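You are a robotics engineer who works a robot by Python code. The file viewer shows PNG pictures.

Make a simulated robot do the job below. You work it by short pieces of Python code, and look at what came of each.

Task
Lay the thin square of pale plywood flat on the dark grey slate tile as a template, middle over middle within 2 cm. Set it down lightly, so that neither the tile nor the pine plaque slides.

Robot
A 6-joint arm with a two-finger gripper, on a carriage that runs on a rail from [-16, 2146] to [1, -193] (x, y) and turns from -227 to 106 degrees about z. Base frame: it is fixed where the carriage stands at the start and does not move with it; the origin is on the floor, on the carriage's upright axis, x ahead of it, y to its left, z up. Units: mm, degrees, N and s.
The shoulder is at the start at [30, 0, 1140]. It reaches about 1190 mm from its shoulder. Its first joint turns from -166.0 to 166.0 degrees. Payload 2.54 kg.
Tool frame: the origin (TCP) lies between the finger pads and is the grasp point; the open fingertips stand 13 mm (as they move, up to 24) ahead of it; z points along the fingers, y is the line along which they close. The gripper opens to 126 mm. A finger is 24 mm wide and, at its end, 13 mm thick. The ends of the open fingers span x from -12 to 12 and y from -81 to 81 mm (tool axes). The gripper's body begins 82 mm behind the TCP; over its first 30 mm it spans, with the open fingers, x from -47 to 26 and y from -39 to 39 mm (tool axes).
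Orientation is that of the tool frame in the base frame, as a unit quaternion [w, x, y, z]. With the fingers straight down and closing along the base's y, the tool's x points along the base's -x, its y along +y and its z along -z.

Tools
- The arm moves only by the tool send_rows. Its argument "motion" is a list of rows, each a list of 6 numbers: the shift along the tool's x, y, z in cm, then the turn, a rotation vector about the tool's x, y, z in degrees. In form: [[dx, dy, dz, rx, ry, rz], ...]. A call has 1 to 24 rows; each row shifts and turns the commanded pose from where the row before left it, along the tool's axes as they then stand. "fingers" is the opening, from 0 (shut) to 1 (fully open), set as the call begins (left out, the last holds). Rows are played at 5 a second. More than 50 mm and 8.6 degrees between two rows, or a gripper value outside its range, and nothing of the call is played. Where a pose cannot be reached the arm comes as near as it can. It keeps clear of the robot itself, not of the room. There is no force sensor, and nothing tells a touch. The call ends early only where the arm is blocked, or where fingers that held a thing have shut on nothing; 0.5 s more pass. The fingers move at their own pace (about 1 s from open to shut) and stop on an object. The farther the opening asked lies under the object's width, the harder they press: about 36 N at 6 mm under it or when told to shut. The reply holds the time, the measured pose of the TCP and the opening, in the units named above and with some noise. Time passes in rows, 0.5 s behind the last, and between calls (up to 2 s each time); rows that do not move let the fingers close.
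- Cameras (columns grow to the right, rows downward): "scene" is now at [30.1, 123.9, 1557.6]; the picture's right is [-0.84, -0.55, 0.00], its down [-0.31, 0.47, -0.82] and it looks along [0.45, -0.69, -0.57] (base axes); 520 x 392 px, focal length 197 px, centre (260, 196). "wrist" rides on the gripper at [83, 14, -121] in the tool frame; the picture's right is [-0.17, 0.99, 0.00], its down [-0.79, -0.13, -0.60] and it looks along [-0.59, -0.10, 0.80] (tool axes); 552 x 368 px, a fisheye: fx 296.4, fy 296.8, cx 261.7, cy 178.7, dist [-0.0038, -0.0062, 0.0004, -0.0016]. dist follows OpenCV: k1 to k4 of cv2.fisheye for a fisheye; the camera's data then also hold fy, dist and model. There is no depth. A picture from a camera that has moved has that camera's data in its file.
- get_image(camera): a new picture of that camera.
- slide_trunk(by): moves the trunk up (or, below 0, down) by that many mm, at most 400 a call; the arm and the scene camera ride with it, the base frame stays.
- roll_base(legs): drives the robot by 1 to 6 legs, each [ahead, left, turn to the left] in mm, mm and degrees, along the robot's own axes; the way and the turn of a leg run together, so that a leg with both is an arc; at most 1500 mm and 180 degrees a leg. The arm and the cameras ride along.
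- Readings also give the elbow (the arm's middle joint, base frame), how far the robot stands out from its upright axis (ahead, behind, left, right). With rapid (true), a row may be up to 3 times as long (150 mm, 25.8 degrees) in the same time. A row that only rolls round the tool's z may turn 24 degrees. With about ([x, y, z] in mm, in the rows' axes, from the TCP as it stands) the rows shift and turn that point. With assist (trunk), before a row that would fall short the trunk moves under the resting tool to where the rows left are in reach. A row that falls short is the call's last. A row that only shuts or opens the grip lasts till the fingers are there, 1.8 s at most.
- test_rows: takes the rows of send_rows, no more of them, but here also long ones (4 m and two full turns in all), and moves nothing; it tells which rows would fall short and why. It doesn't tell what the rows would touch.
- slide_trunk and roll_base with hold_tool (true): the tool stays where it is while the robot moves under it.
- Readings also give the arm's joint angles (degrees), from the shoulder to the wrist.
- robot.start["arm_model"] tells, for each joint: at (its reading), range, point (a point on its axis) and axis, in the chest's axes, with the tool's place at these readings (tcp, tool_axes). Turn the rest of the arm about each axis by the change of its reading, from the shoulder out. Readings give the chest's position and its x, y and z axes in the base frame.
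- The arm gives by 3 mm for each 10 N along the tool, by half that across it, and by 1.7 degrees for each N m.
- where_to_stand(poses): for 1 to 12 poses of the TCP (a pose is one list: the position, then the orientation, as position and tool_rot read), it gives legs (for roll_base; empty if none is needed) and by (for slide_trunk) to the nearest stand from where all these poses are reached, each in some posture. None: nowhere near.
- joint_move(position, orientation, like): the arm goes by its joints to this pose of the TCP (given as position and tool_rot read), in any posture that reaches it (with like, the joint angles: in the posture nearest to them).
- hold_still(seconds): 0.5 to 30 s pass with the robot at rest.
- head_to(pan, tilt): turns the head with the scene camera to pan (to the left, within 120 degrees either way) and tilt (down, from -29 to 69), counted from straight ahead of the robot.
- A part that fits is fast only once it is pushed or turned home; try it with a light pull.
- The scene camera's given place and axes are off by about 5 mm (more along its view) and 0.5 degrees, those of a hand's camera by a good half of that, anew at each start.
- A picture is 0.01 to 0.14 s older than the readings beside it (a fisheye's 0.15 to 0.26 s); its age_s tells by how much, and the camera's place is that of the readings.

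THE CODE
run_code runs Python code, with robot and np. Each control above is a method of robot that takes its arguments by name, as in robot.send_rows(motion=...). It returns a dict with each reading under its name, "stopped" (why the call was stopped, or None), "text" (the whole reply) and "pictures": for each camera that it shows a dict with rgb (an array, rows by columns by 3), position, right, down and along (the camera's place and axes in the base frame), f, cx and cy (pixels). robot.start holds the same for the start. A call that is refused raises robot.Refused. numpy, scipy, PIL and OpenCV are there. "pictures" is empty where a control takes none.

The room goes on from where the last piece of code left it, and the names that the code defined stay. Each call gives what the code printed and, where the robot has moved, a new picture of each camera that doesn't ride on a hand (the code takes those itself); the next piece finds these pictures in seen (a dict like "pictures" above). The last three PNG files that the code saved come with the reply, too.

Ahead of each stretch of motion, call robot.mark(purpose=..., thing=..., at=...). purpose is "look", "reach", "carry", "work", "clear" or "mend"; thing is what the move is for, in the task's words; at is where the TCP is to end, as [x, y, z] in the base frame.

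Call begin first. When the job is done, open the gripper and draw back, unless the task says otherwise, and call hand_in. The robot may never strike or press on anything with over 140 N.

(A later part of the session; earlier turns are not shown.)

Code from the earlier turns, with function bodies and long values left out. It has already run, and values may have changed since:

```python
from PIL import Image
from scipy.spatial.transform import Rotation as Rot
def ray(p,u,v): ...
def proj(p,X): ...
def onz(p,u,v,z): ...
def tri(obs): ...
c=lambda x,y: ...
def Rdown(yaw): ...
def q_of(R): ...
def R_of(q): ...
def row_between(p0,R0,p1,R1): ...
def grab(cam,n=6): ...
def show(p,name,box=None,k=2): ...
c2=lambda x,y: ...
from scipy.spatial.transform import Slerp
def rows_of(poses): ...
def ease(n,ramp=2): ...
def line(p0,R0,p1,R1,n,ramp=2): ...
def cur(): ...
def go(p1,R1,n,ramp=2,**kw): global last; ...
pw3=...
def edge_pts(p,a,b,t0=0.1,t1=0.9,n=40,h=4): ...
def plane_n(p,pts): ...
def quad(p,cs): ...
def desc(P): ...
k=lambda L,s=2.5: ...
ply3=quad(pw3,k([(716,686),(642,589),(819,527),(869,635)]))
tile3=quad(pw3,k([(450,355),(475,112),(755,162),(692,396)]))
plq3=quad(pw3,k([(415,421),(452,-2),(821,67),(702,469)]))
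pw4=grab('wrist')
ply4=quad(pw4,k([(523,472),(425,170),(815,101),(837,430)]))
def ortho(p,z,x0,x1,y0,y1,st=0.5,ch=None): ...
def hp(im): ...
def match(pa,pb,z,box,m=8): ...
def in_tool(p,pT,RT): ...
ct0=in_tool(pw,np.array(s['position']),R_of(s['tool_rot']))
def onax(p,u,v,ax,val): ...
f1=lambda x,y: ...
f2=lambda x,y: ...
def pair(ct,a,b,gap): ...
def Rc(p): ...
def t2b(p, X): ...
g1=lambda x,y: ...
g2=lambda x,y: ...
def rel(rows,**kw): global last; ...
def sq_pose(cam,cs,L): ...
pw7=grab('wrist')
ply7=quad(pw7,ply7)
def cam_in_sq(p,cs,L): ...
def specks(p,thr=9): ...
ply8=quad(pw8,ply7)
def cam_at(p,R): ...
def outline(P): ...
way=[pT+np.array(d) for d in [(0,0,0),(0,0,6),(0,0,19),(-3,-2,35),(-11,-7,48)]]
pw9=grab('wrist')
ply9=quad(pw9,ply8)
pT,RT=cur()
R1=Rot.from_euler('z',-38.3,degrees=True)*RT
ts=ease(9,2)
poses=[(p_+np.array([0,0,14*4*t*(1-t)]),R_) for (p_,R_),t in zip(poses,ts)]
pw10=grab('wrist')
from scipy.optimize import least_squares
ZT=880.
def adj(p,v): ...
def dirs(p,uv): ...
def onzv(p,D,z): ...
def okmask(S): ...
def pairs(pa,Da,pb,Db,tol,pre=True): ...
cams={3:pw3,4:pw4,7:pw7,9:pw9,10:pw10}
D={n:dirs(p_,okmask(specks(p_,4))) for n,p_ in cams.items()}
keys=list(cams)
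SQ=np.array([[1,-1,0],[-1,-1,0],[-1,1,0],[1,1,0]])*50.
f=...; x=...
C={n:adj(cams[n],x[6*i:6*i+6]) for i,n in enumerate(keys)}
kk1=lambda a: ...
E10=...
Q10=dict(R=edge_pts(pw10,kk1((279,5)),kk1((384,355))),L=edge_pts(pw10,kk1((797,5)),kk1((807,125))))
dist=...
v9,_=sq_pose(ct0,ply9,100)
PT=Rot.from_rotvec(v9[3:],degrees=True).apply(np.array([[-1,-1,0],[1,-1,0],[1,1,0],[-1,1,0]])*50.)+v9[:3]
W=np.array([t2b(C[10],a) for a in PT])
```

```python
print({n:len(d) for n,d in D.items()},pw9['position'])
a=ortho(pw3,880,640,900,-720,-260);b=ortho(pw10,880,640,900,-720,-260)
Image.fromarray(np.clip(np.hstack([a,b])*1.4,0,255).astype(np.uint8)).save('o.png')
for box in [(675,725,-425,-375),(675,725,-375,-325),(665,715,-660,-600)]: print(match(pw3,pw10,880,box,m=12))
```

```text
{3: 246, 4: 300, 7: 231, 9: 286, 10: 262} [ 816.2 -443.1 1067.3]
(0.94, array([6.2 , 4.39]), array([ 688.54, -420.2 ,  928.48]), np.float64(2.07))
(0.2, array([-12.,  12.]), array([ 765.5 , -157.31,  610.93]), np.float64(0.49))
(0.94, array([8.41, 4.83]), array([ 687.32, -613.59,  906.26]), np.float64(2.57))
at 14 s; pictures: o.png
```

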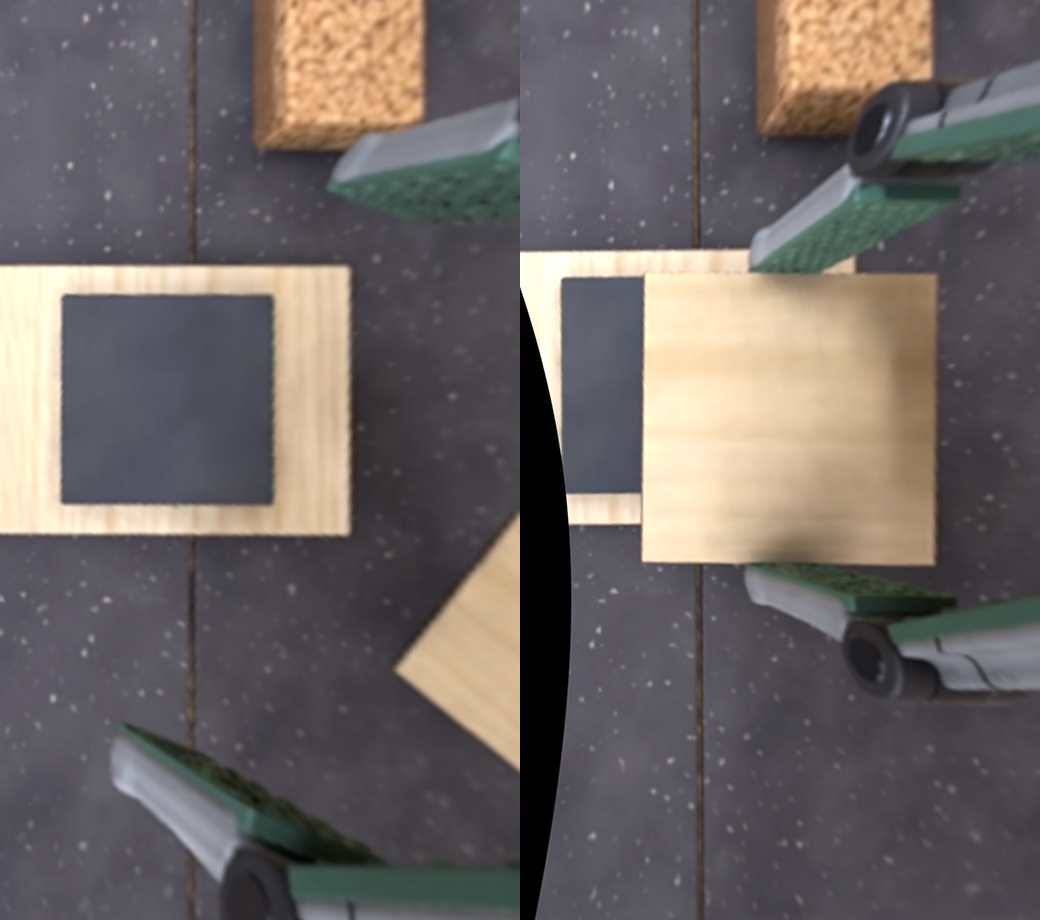

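```python
from scipy.spatial import cKDTree
def pairs(pa,Da,pb,Db,tol,pre=True):
    Wa=onzv(pa,Da,ZT)[:,:2];Wb=onzv(pb,Db,ZT)[:,:2]
    if pre:
        cc=pb['position'][:2];best=(0,None)
        for ang in np.arange(-1.2,1.21,.3):
            for sc in np.arange(.95,1.051,.01):
                R2=Rot.from_euler('z',ang,degrees=True).as_matrix()[:2,:2]; W2=cc+sc*(Wb-cc)@R2.T
                d=Wa[:,None]-W2[None]; cand=d[np.linalg.norm(d,axis=-1)<14]
                cnt=cKDTree(cand).query_ball_point(cand,.9,return_length=True)
                if cnt.max()>best[0]: best=(cnt.max(),W2+cand[cnt.argmax()])
        Wb=best[1]
    n=np.linalg.norm(Wa[:,None]-Wb[None],axis=-1); j=n.argmin(1); i=np.where(n.min(1)<tol)[0]
    return i,j[i]
x=np.r_[np.zeros(6*len(keys)),901,-395,38.8]
for it,tol in enumerate((1.0,1.0,0.8,0.7)):
    C={n:adj(cams[n],x[6*i:6*i+6]) for i,n in enumerate(keys)}
    M={(a,b):pairs(C[a],D[a],C[b],D[b],tol,it==0) for a,b in [(3,10),(3,4),(4,7),(4,9),(7,9),(3,9),(9,10)]}
    o=least_squares(f,x,loss='soft_l1'); x=o.x
    print({k_:len(v[0]) for k_,v in M.items()},np.median(np.abs(o.fun)))
print(x[:-3].reshape(-1,6),x[-3:])
C={n:adj(cams[n],x[6*i:6*i+6]) for i,n in enumerate(keys)}
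for z in (889,892,895,898,901):
    T3=np.array([onz(C[3],*q,z) for q in tile3]); Q3=np.array([onz(C[3],*q,z) for q in plq3])
    print(z,'tile',np.array([dist(E10['R'],T3[0],T3[1]),dist(E10['N'],T3[1],T3[2]),dist(E10['L'],T3[2],T3[3])]),'plq',np.array([dist(Q10['R'],Q3[0],Q3[1]),dist(Q10['L'],Q3[2],Q3[3])]),desc(T3))
W=np.array([t2b(C[10],a) for a in PT]);print(W,desc(W))
```

```text
{(3, 10): 76, (3, 4): 10, (4, 7): 144, (4, 9): 193, (7, 9): 164, (3, 9): 11, (9, 10): 39} 0.34609729518678023
{(3, 10): 87, (3, 4): 10, (4, 7): 172, (4, 9): 228, (7, 9): 160, (3, 9): 10, (9, 10): 44} 0.3474120798139779
{(3, 10): 86, (3, 4): 9, (4, 7): 171, (4, 9): 224, (7, 9): 160, (3, 9): 11, (9, 10): 43} 0.3448874877845043
{(3, 10): 85, (3, 4): 9, (4, 7): 169, (4, 9): 222, (7, 9): 158, (3, 9): 10, (9, 10): 42} 0.34333625333530904
[[-3.76 -1.14  2.1  -0.29  0.22 -0.03]
 [-3.08 -1.68  0.24 -0.12 -0.17 -0.47]
 [-0.02 -0.17  1.12 -0.2  -0.    0.01]
 [ 3.58  1.93 -6.25 -0.23  0.03 -0.  ]
 [ 3.32  1.25  0.88  0.07  0.19  0.61]] [ 900.99 -396.62   38.76]
889 tile [ 2.01  0.76 -0.58] plq [ 0.47 -0.16] ('c', array([ 715.66, -522.97,  889.  ]), 'len', array([103.56, 102.41, 103.54, 102.62]), 'ang', array([0.08, 0.23, 0.2 , 0.24]))
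892 tile [ 1.28  0.23 -0.32] plq [-0.29  0.04] ('c', array([ 714.41, -522.95,  892.  ]), 'len', array([102.38, 101.24, 102.36, 101.46]), 'ang', array([0.08, 0.23, 0.2 , 0.24]))
895 tile [ 0.55 -0.3  -0.05] plq [-1.06  0.24] ('c', array([ 713.16, -522.93,  895.  ]), 'len', array([101.21, 100.08, 101.18, 100.29]), 'ang', array([0.08, 0.23, 0.2 , 0.24]))
898 tile [-0.18 -0.84  0.22] plq [-1.82  0.44] ('c', array([ 711.91, -522.91,  898.  ]), 'len', array([100.03,  98.91, 100.  ,  99.12]), 'ang', array([0.08, 0.23, 0.2 , 0.24]))
901 tile [-0.91 -1.37  0.48] plq [-2.59  0.63] ('c', array([ 710.67, -522.9 ,  901.  ]), 'len', array([98.85, 97.75, 98.83, 97.95]), 'ang', array([0.08, 0.23, 0.2 , 0.24]))
[[ 790.   -551.99  943.06]
 [ 690.02 -554.03  942.6 ]
 [ 687.97 -454.04  942.87]
 [ 787.96 -452.01  943.33]] ('c', array([ 738.99, -503.02,  942.97]), 'len', array([100., 100., 100., 100.]), 'ang', array([1.17, 1.17, 1.17, 1.17]))
at 14 s; pictures: none, as the robot has not moved
```

```python
robot.mark(purpose="carry",thing="thin square of pale plywood",at=[713,-523,915])
pT,RT=cur()
R1=Rot.from_rotvec([0,0.3,-0.35],degrees=True)*RT
sl=Slerp([0,1],Rot.concatenate([RT,R1]))
dl=np.array([-22.4,-18.5,-39.5])
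poses=[(pT+dl*[a_,a_,b_],sl(a_)) for a_,b_ in [(0,0),(.28,.18),(.66,.48),(.92,.76),(1,.93),(1,.99),(1,1)]]
rel(rows_of(poses))
pw11=grab('wrist'); show(pw11,'w.png',k=2.5)
def locate(p,refs=(3,10)):
    Dp=dirs(p,okmask(specks(p,4))); v=np.zeros(6)
    for it,tol in enumerate((1,1,.7)):
        q=adj(p,v); MM={n:pairs(C[n],D[n],q,Dp,tol,it==0) for n in refs}
        def g(v):
            q=adj(p,v)
            return np.concatenate([(proj(C[n],onzv(q,Dp[j],ZT))-proj(C[n],onzv(C[n],D[n][i],ZT))).ravel()/.2 for n,(i,j) in MM.items()])
        o=least_squares(g,v,loss='soft_l1'); v=o.x
    print('fit',v,[len(m[0]) for m in MM.values()],np.median(np.abs(o.fun)))
    return adj(p,v),Dp
C[11],D[11]=locate(pw11)
W=np.array([t2b(C[11],a) for a in PT]);print(W,desc(W))
```

```text
{'time': 15.7, 'stopped': None, 'position': [712.7, -521.7, 920.9], 'tool_rot': [-0.001, -0.005, 1.0, 0.001], 'finger_gap': 93.6, 'joint angles': [26.0, 50.4, 0.0, 130.8, 0.0, 90.1, -26.4], 'chest position': [2.3, -192.4, 1140.1]}
fit [ 1.56  0.07  1.09 -0.21  0.17  0.12] [70, 127] 0.3115563971883972
[[ 763.   -573.24  904.09]
 [ 663.   -573.65  904.39]
 [ 662.58 -473.65  904.3 ]
 [ 762.58 -473.24  904.  ]] ('c', array([ 712.79, -523.45,  904.2 ]), 'len', array([100., 100., 100., 100.]), 'ang', array([0.24, 0.24, 0.24, 0.24]))
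at 16 s; pictures: scene, w.png
```

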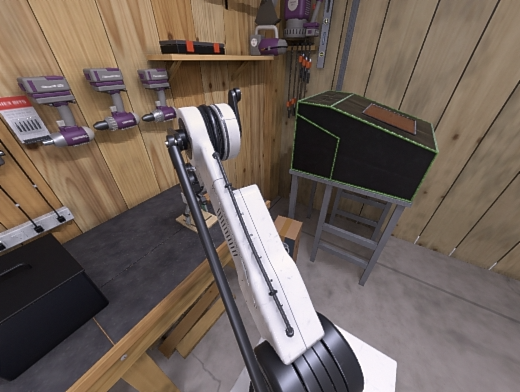

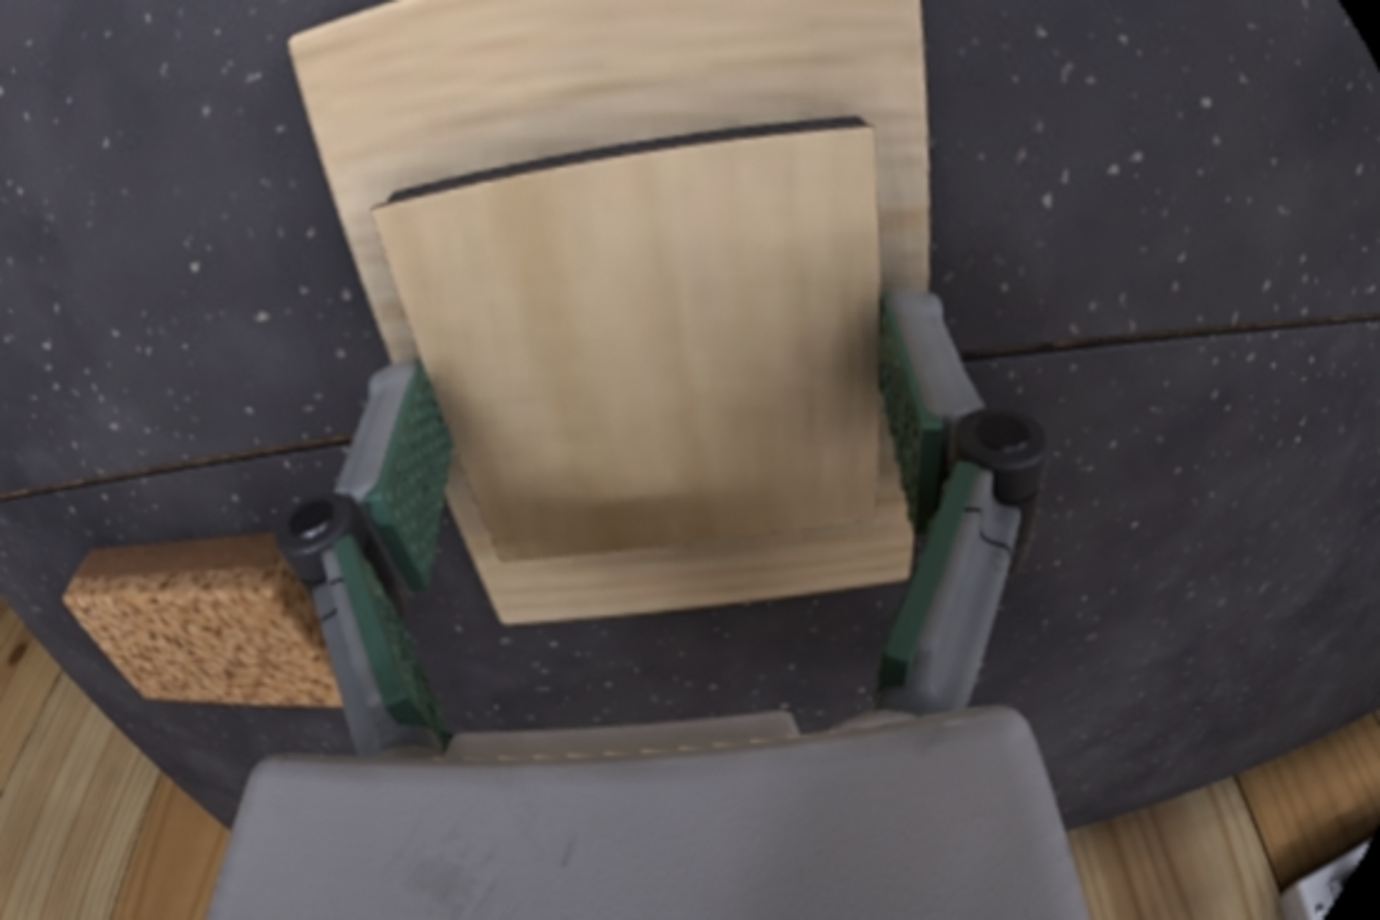

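```python
a=Image.fromarray(np.clip(np.hstack([pw11['rgb'][62:102,138:178],pw11['rgb'][30:70,322:362]]),0,255).astype(np.uint8)).resize((1440,720),Image.BICUBIC);a.save('f.png')
E11=edge_pts(pw11,kk1((393,191)),kk1((861,116)),h=2.5)
Q11=dict(R=edge_pts(pw11,kk1((290,43)),kk1((390,355))),L=edge_pts(pw11,kk1((921,5)),kk1((930,285))),F=edge_pts(pw11,kk1((503,624)),kk1((908,578))))
def dist2(cam,E,a,b,z):
    W=np.array([onz(cam,*q,z) for q in E]); u=(b-a)/np.linalg.norm(b-a); return np.cross(u,W-a)[:,2].mean()
for z in (889,892,895,898):
    T3=np.array([onz(C[3],*q,z) for q in tile3]); Q3=np.array([onz(C[3],*q,z) for q in plq3])
    N10=np.array([onz(C[10],*q,z) for q in E10['N']])
    print(z,'tileN',round(dist2(C[11],E11,T3[1],T3[2],z),2),round(dist2(C[10],E10['N'],T3[1],T3[2],z),2),'plq',np.array([dist2(C[11],Q11['R'],Q3[0],Q3[1],z),dist2(C[11],Q11['L'],Q3[2],Q3[3],z),dist2(C[11],Q11['F'],Q3[3],Q3[0],z)]),
      (proj(C[11],T3[1])+.5-[138,62])*18,(proj(C[11],T3[2])+.5-[282,30])*18)
```

```text
889 tileN -0.0 0.76 plq [0.45 0.03 0.92] [340.46 267.04] [1138.75  291.77]
892 tileN -0.0 0.23 plq [-0.33 -0.26 -0.25] [321.01 272.07] [1144.81  291.4 ]
895 tileN 0.0 -0.3 plq [-1.12 -0.56 -1.42] [300.84 277.32] [1151.11  291.02]
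898 tileN 0.0 -0.84 plq [-1.9  -0.86 -2.59] [279.9  282.79] [1157.68  290.63]
at 16 s; pictures: f.png
```

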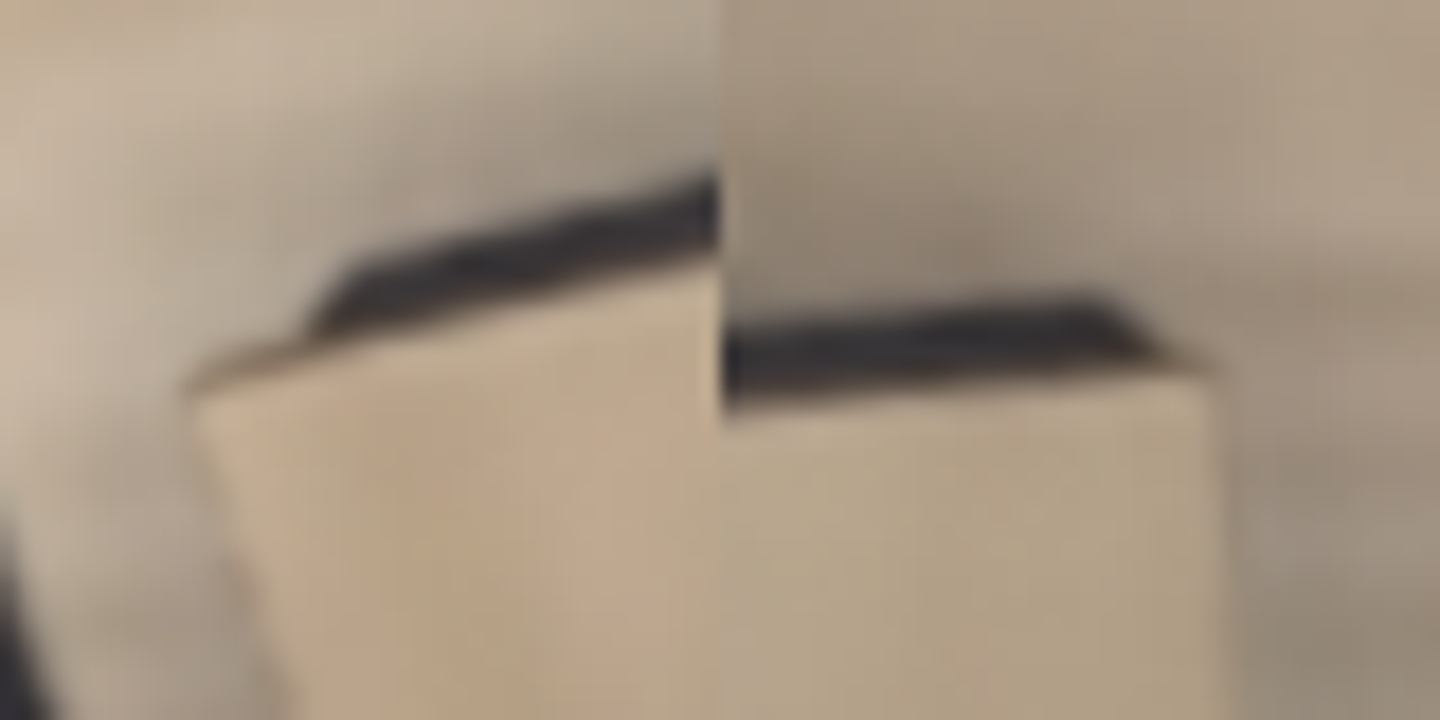

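```python
robot.mark(purpose="carry",thing="thin square of pale plywood",at=[713,-522,915.5])
rel([[-.04,.05,.24,0,0,0],[0,0,.16,0,0,0],[0,0,.09,0,0,0],[0,0,.01,0,0,0]])
pw12=grab('wrist'); show(pw12,'w.png',k=2)
C[12],D[12]=locate(pw12,(10,11))
W=np.array([t2b(C[12],a) for a in PT]);print(W,desc(W))
a=Image.fromarray(np.clip(np.hstack([pw12['rgb'][62:102,138:178],pw12['rgb'][30:70,322:362]]),0,255).astype(np.uint8)).resize((1440,720),Image.BICUBIC);a.save('f.png')
```

```text
{'time': 16.6, 'stopped': None, 'position': [713.7, -521.4, 916.8], 'tool_rot': [0.0, -0.004, 1.0, 0.0], 'finger_gap': 93.6, 'joint angles': [25.9, 50.6, 0.0, 131.0, 0.1, 89.9, -26.3], 'chest position': [2.0, -192.3, 1140.2]}
fit [-0.12  1.32  0.07 -0.27  0.12  0.04] [123, 177] 0.33556621941770004
[[ 763.46 -572.85  900.92]
 [ 663.46 -573.17  900.85]
 [ 663.14 -473.16  900.67]
 [ 763.14 -472.85  900.74]] ('c', array([ 713.3 , -523.01,  900.79]), 'len', array([100., 100., 100., 100.]), 'ang', array([0.18, 0.18, 0.18, 0.18]))
at 17 s; pictures: scene, w.png, f.png
```

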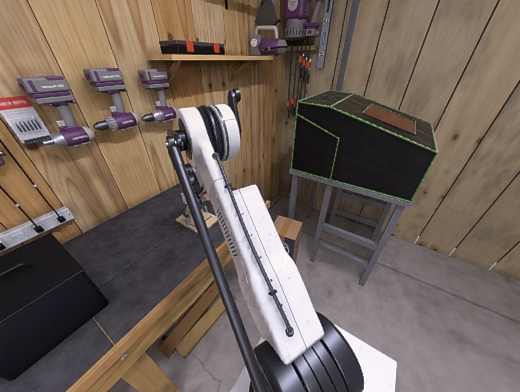

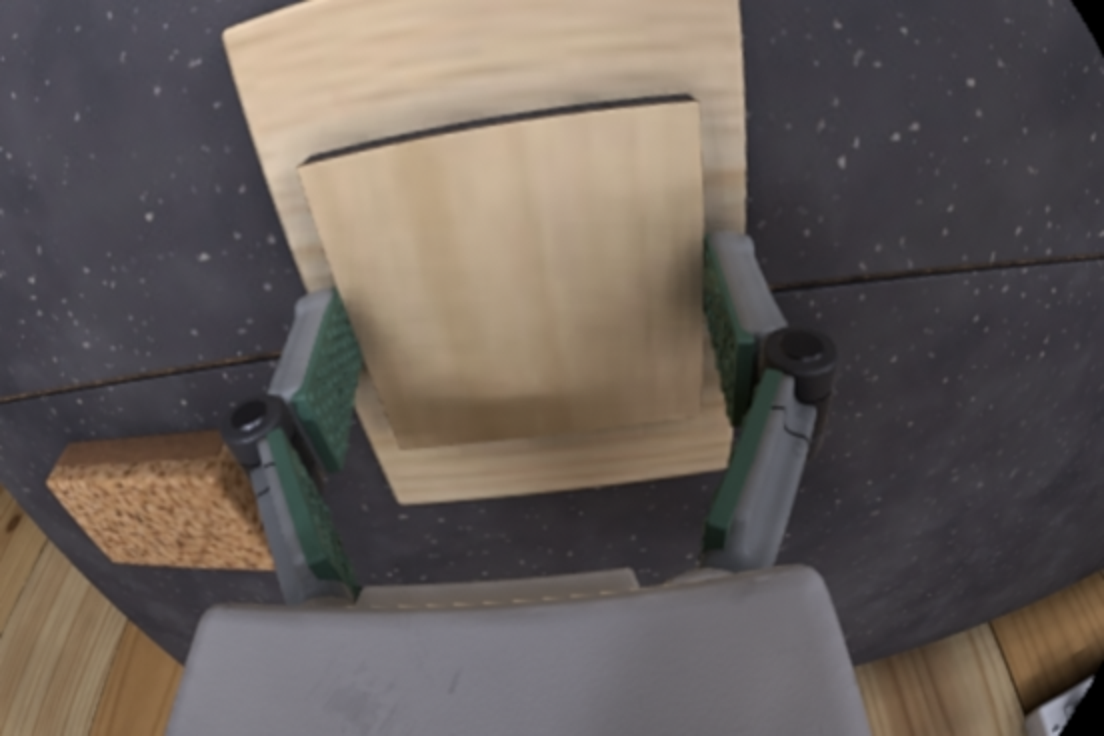

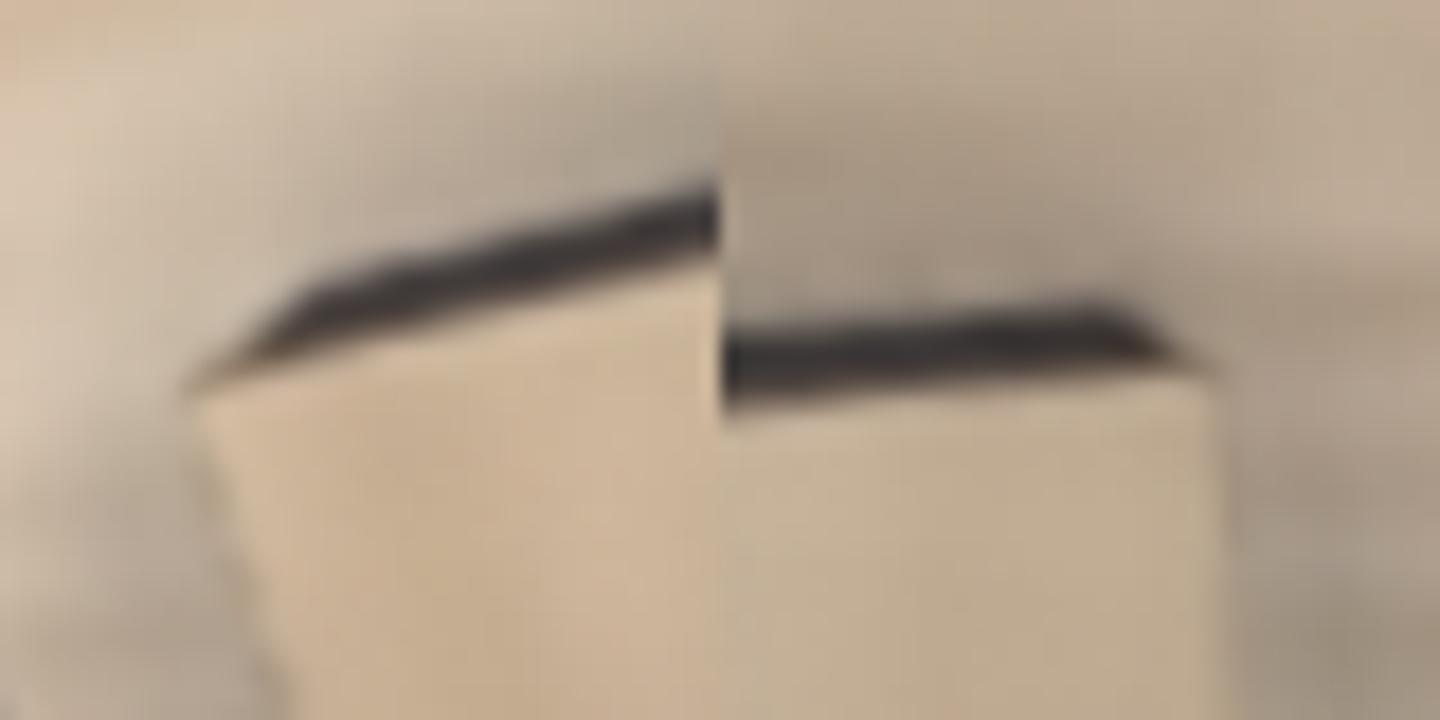

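```python
robot.mark(purpose="clear",thing="thin square of pale plywood",at=[684,-521,1057])
rel([[0,0,0,0,0,0],[0,0,-1.0,0,0,0],[.2,0,-2.6,0,0,0],[.9,0,-3.8,0,0,0],[1.0,0,-3.6,0,0,0],[.7,0,-2.3,0,0,0],[.2,0,-.7,0,0,0]],fingers=1.0)
pw13=grab('wrist'); show(pw13,'w.png',k=2.5)
C[13],D[13]=locate(pw13,(3,10))
a=ortho(C[3],891.2,590,850,-740,-420);b=ortho(C[13],891.2,590,850,-740,-420)
Image.fromarray(np.clip(np.hstack([a,b]),0,255).astype(np.uint8)).save('o.png')
ps3=grab('scene'); show(ps3,'a.png',(120,170,240,250),8)
```

```text
{'time': 18.9, 'stopped': None, 'position': [683.3, -520.9, 1054.8], 'tool_rot': [0.002, -0.004, 1.0, -0.001], 'finger_gap': 124.6, 'joint angles': [27.0, 37.3, 0.0, 119.7, 0.1, 89.9, -27.3], 'chest position': [2.3, -192.4, 1140.1]}
fit [ 2.07  0.05 -2.07 -0.2   0.09 -0.01] [115, 113] 0.5020060391295544
at 19 s; pictures: scene, w.png, o.png, a.png
```

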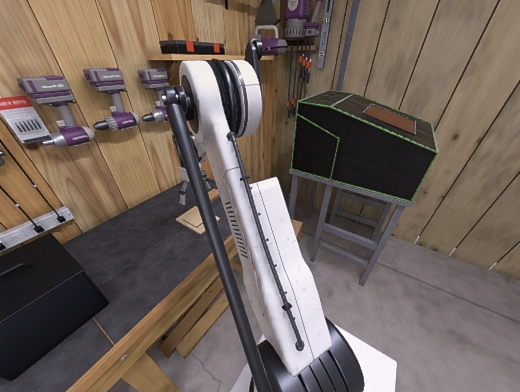

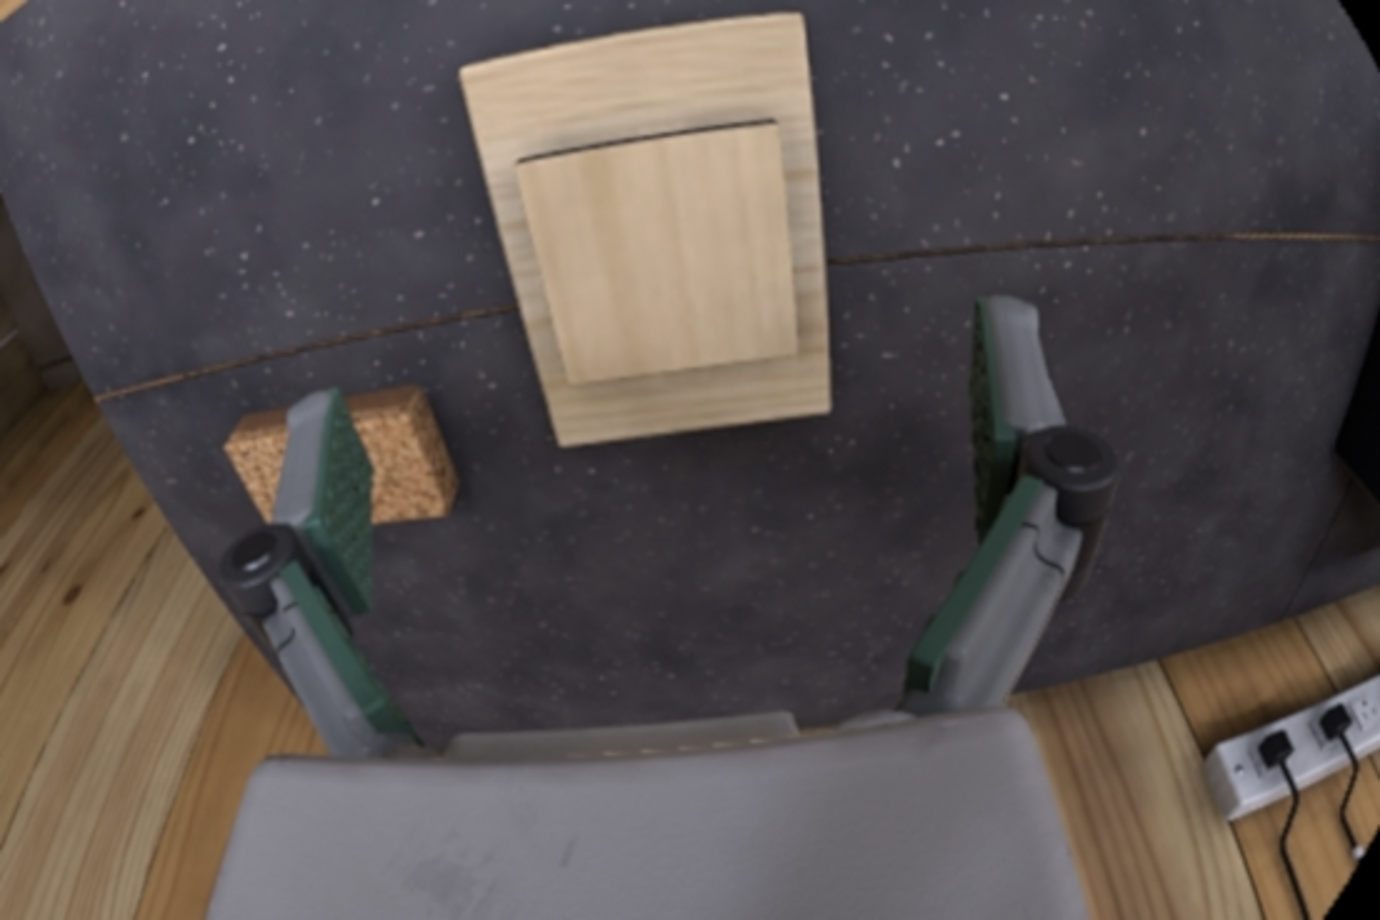

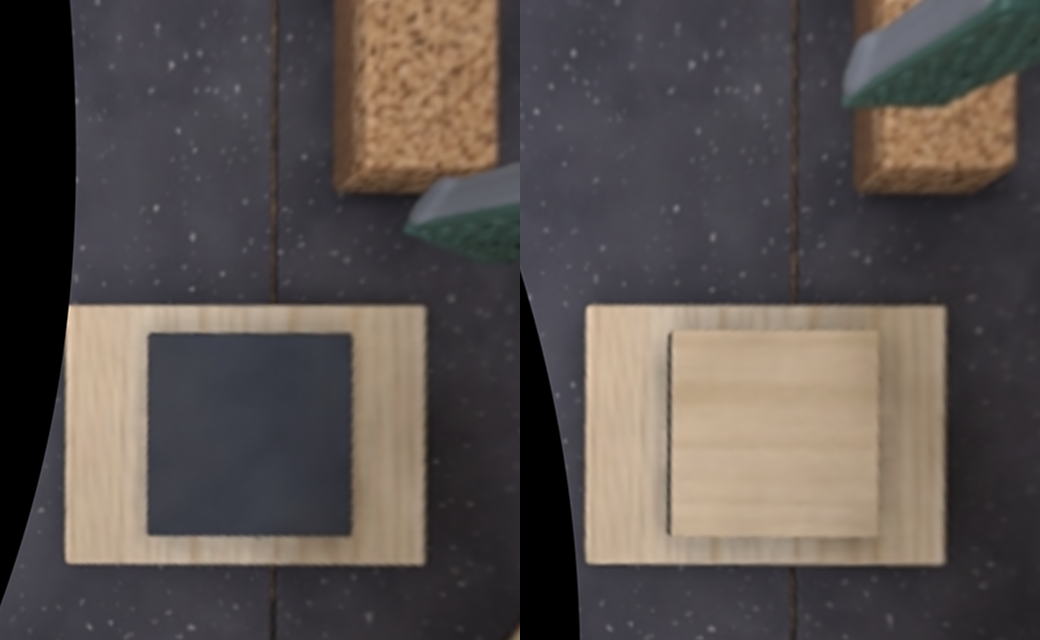

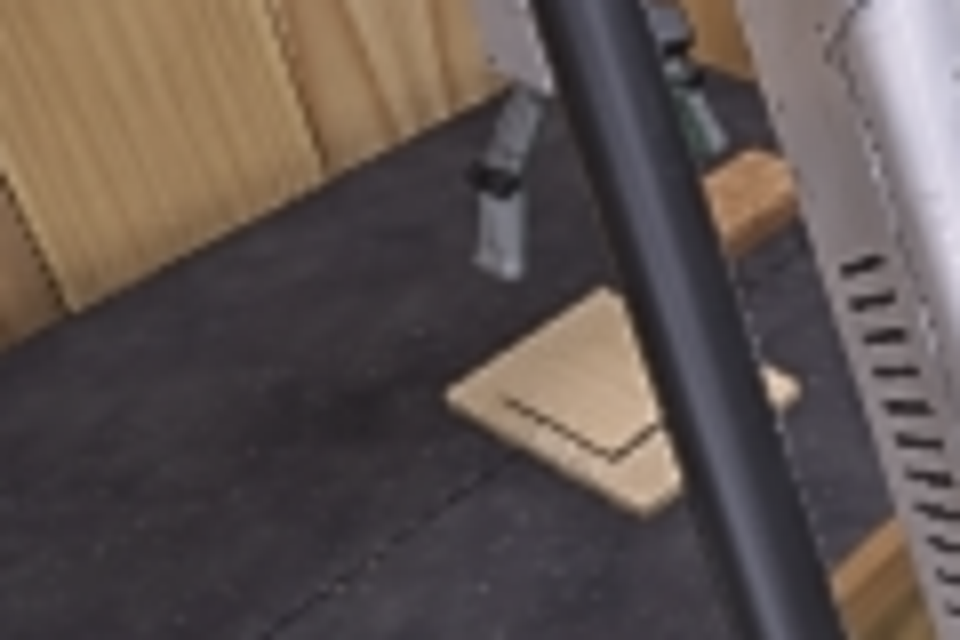

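Request:
hand_in()

```text
Handed in.
```

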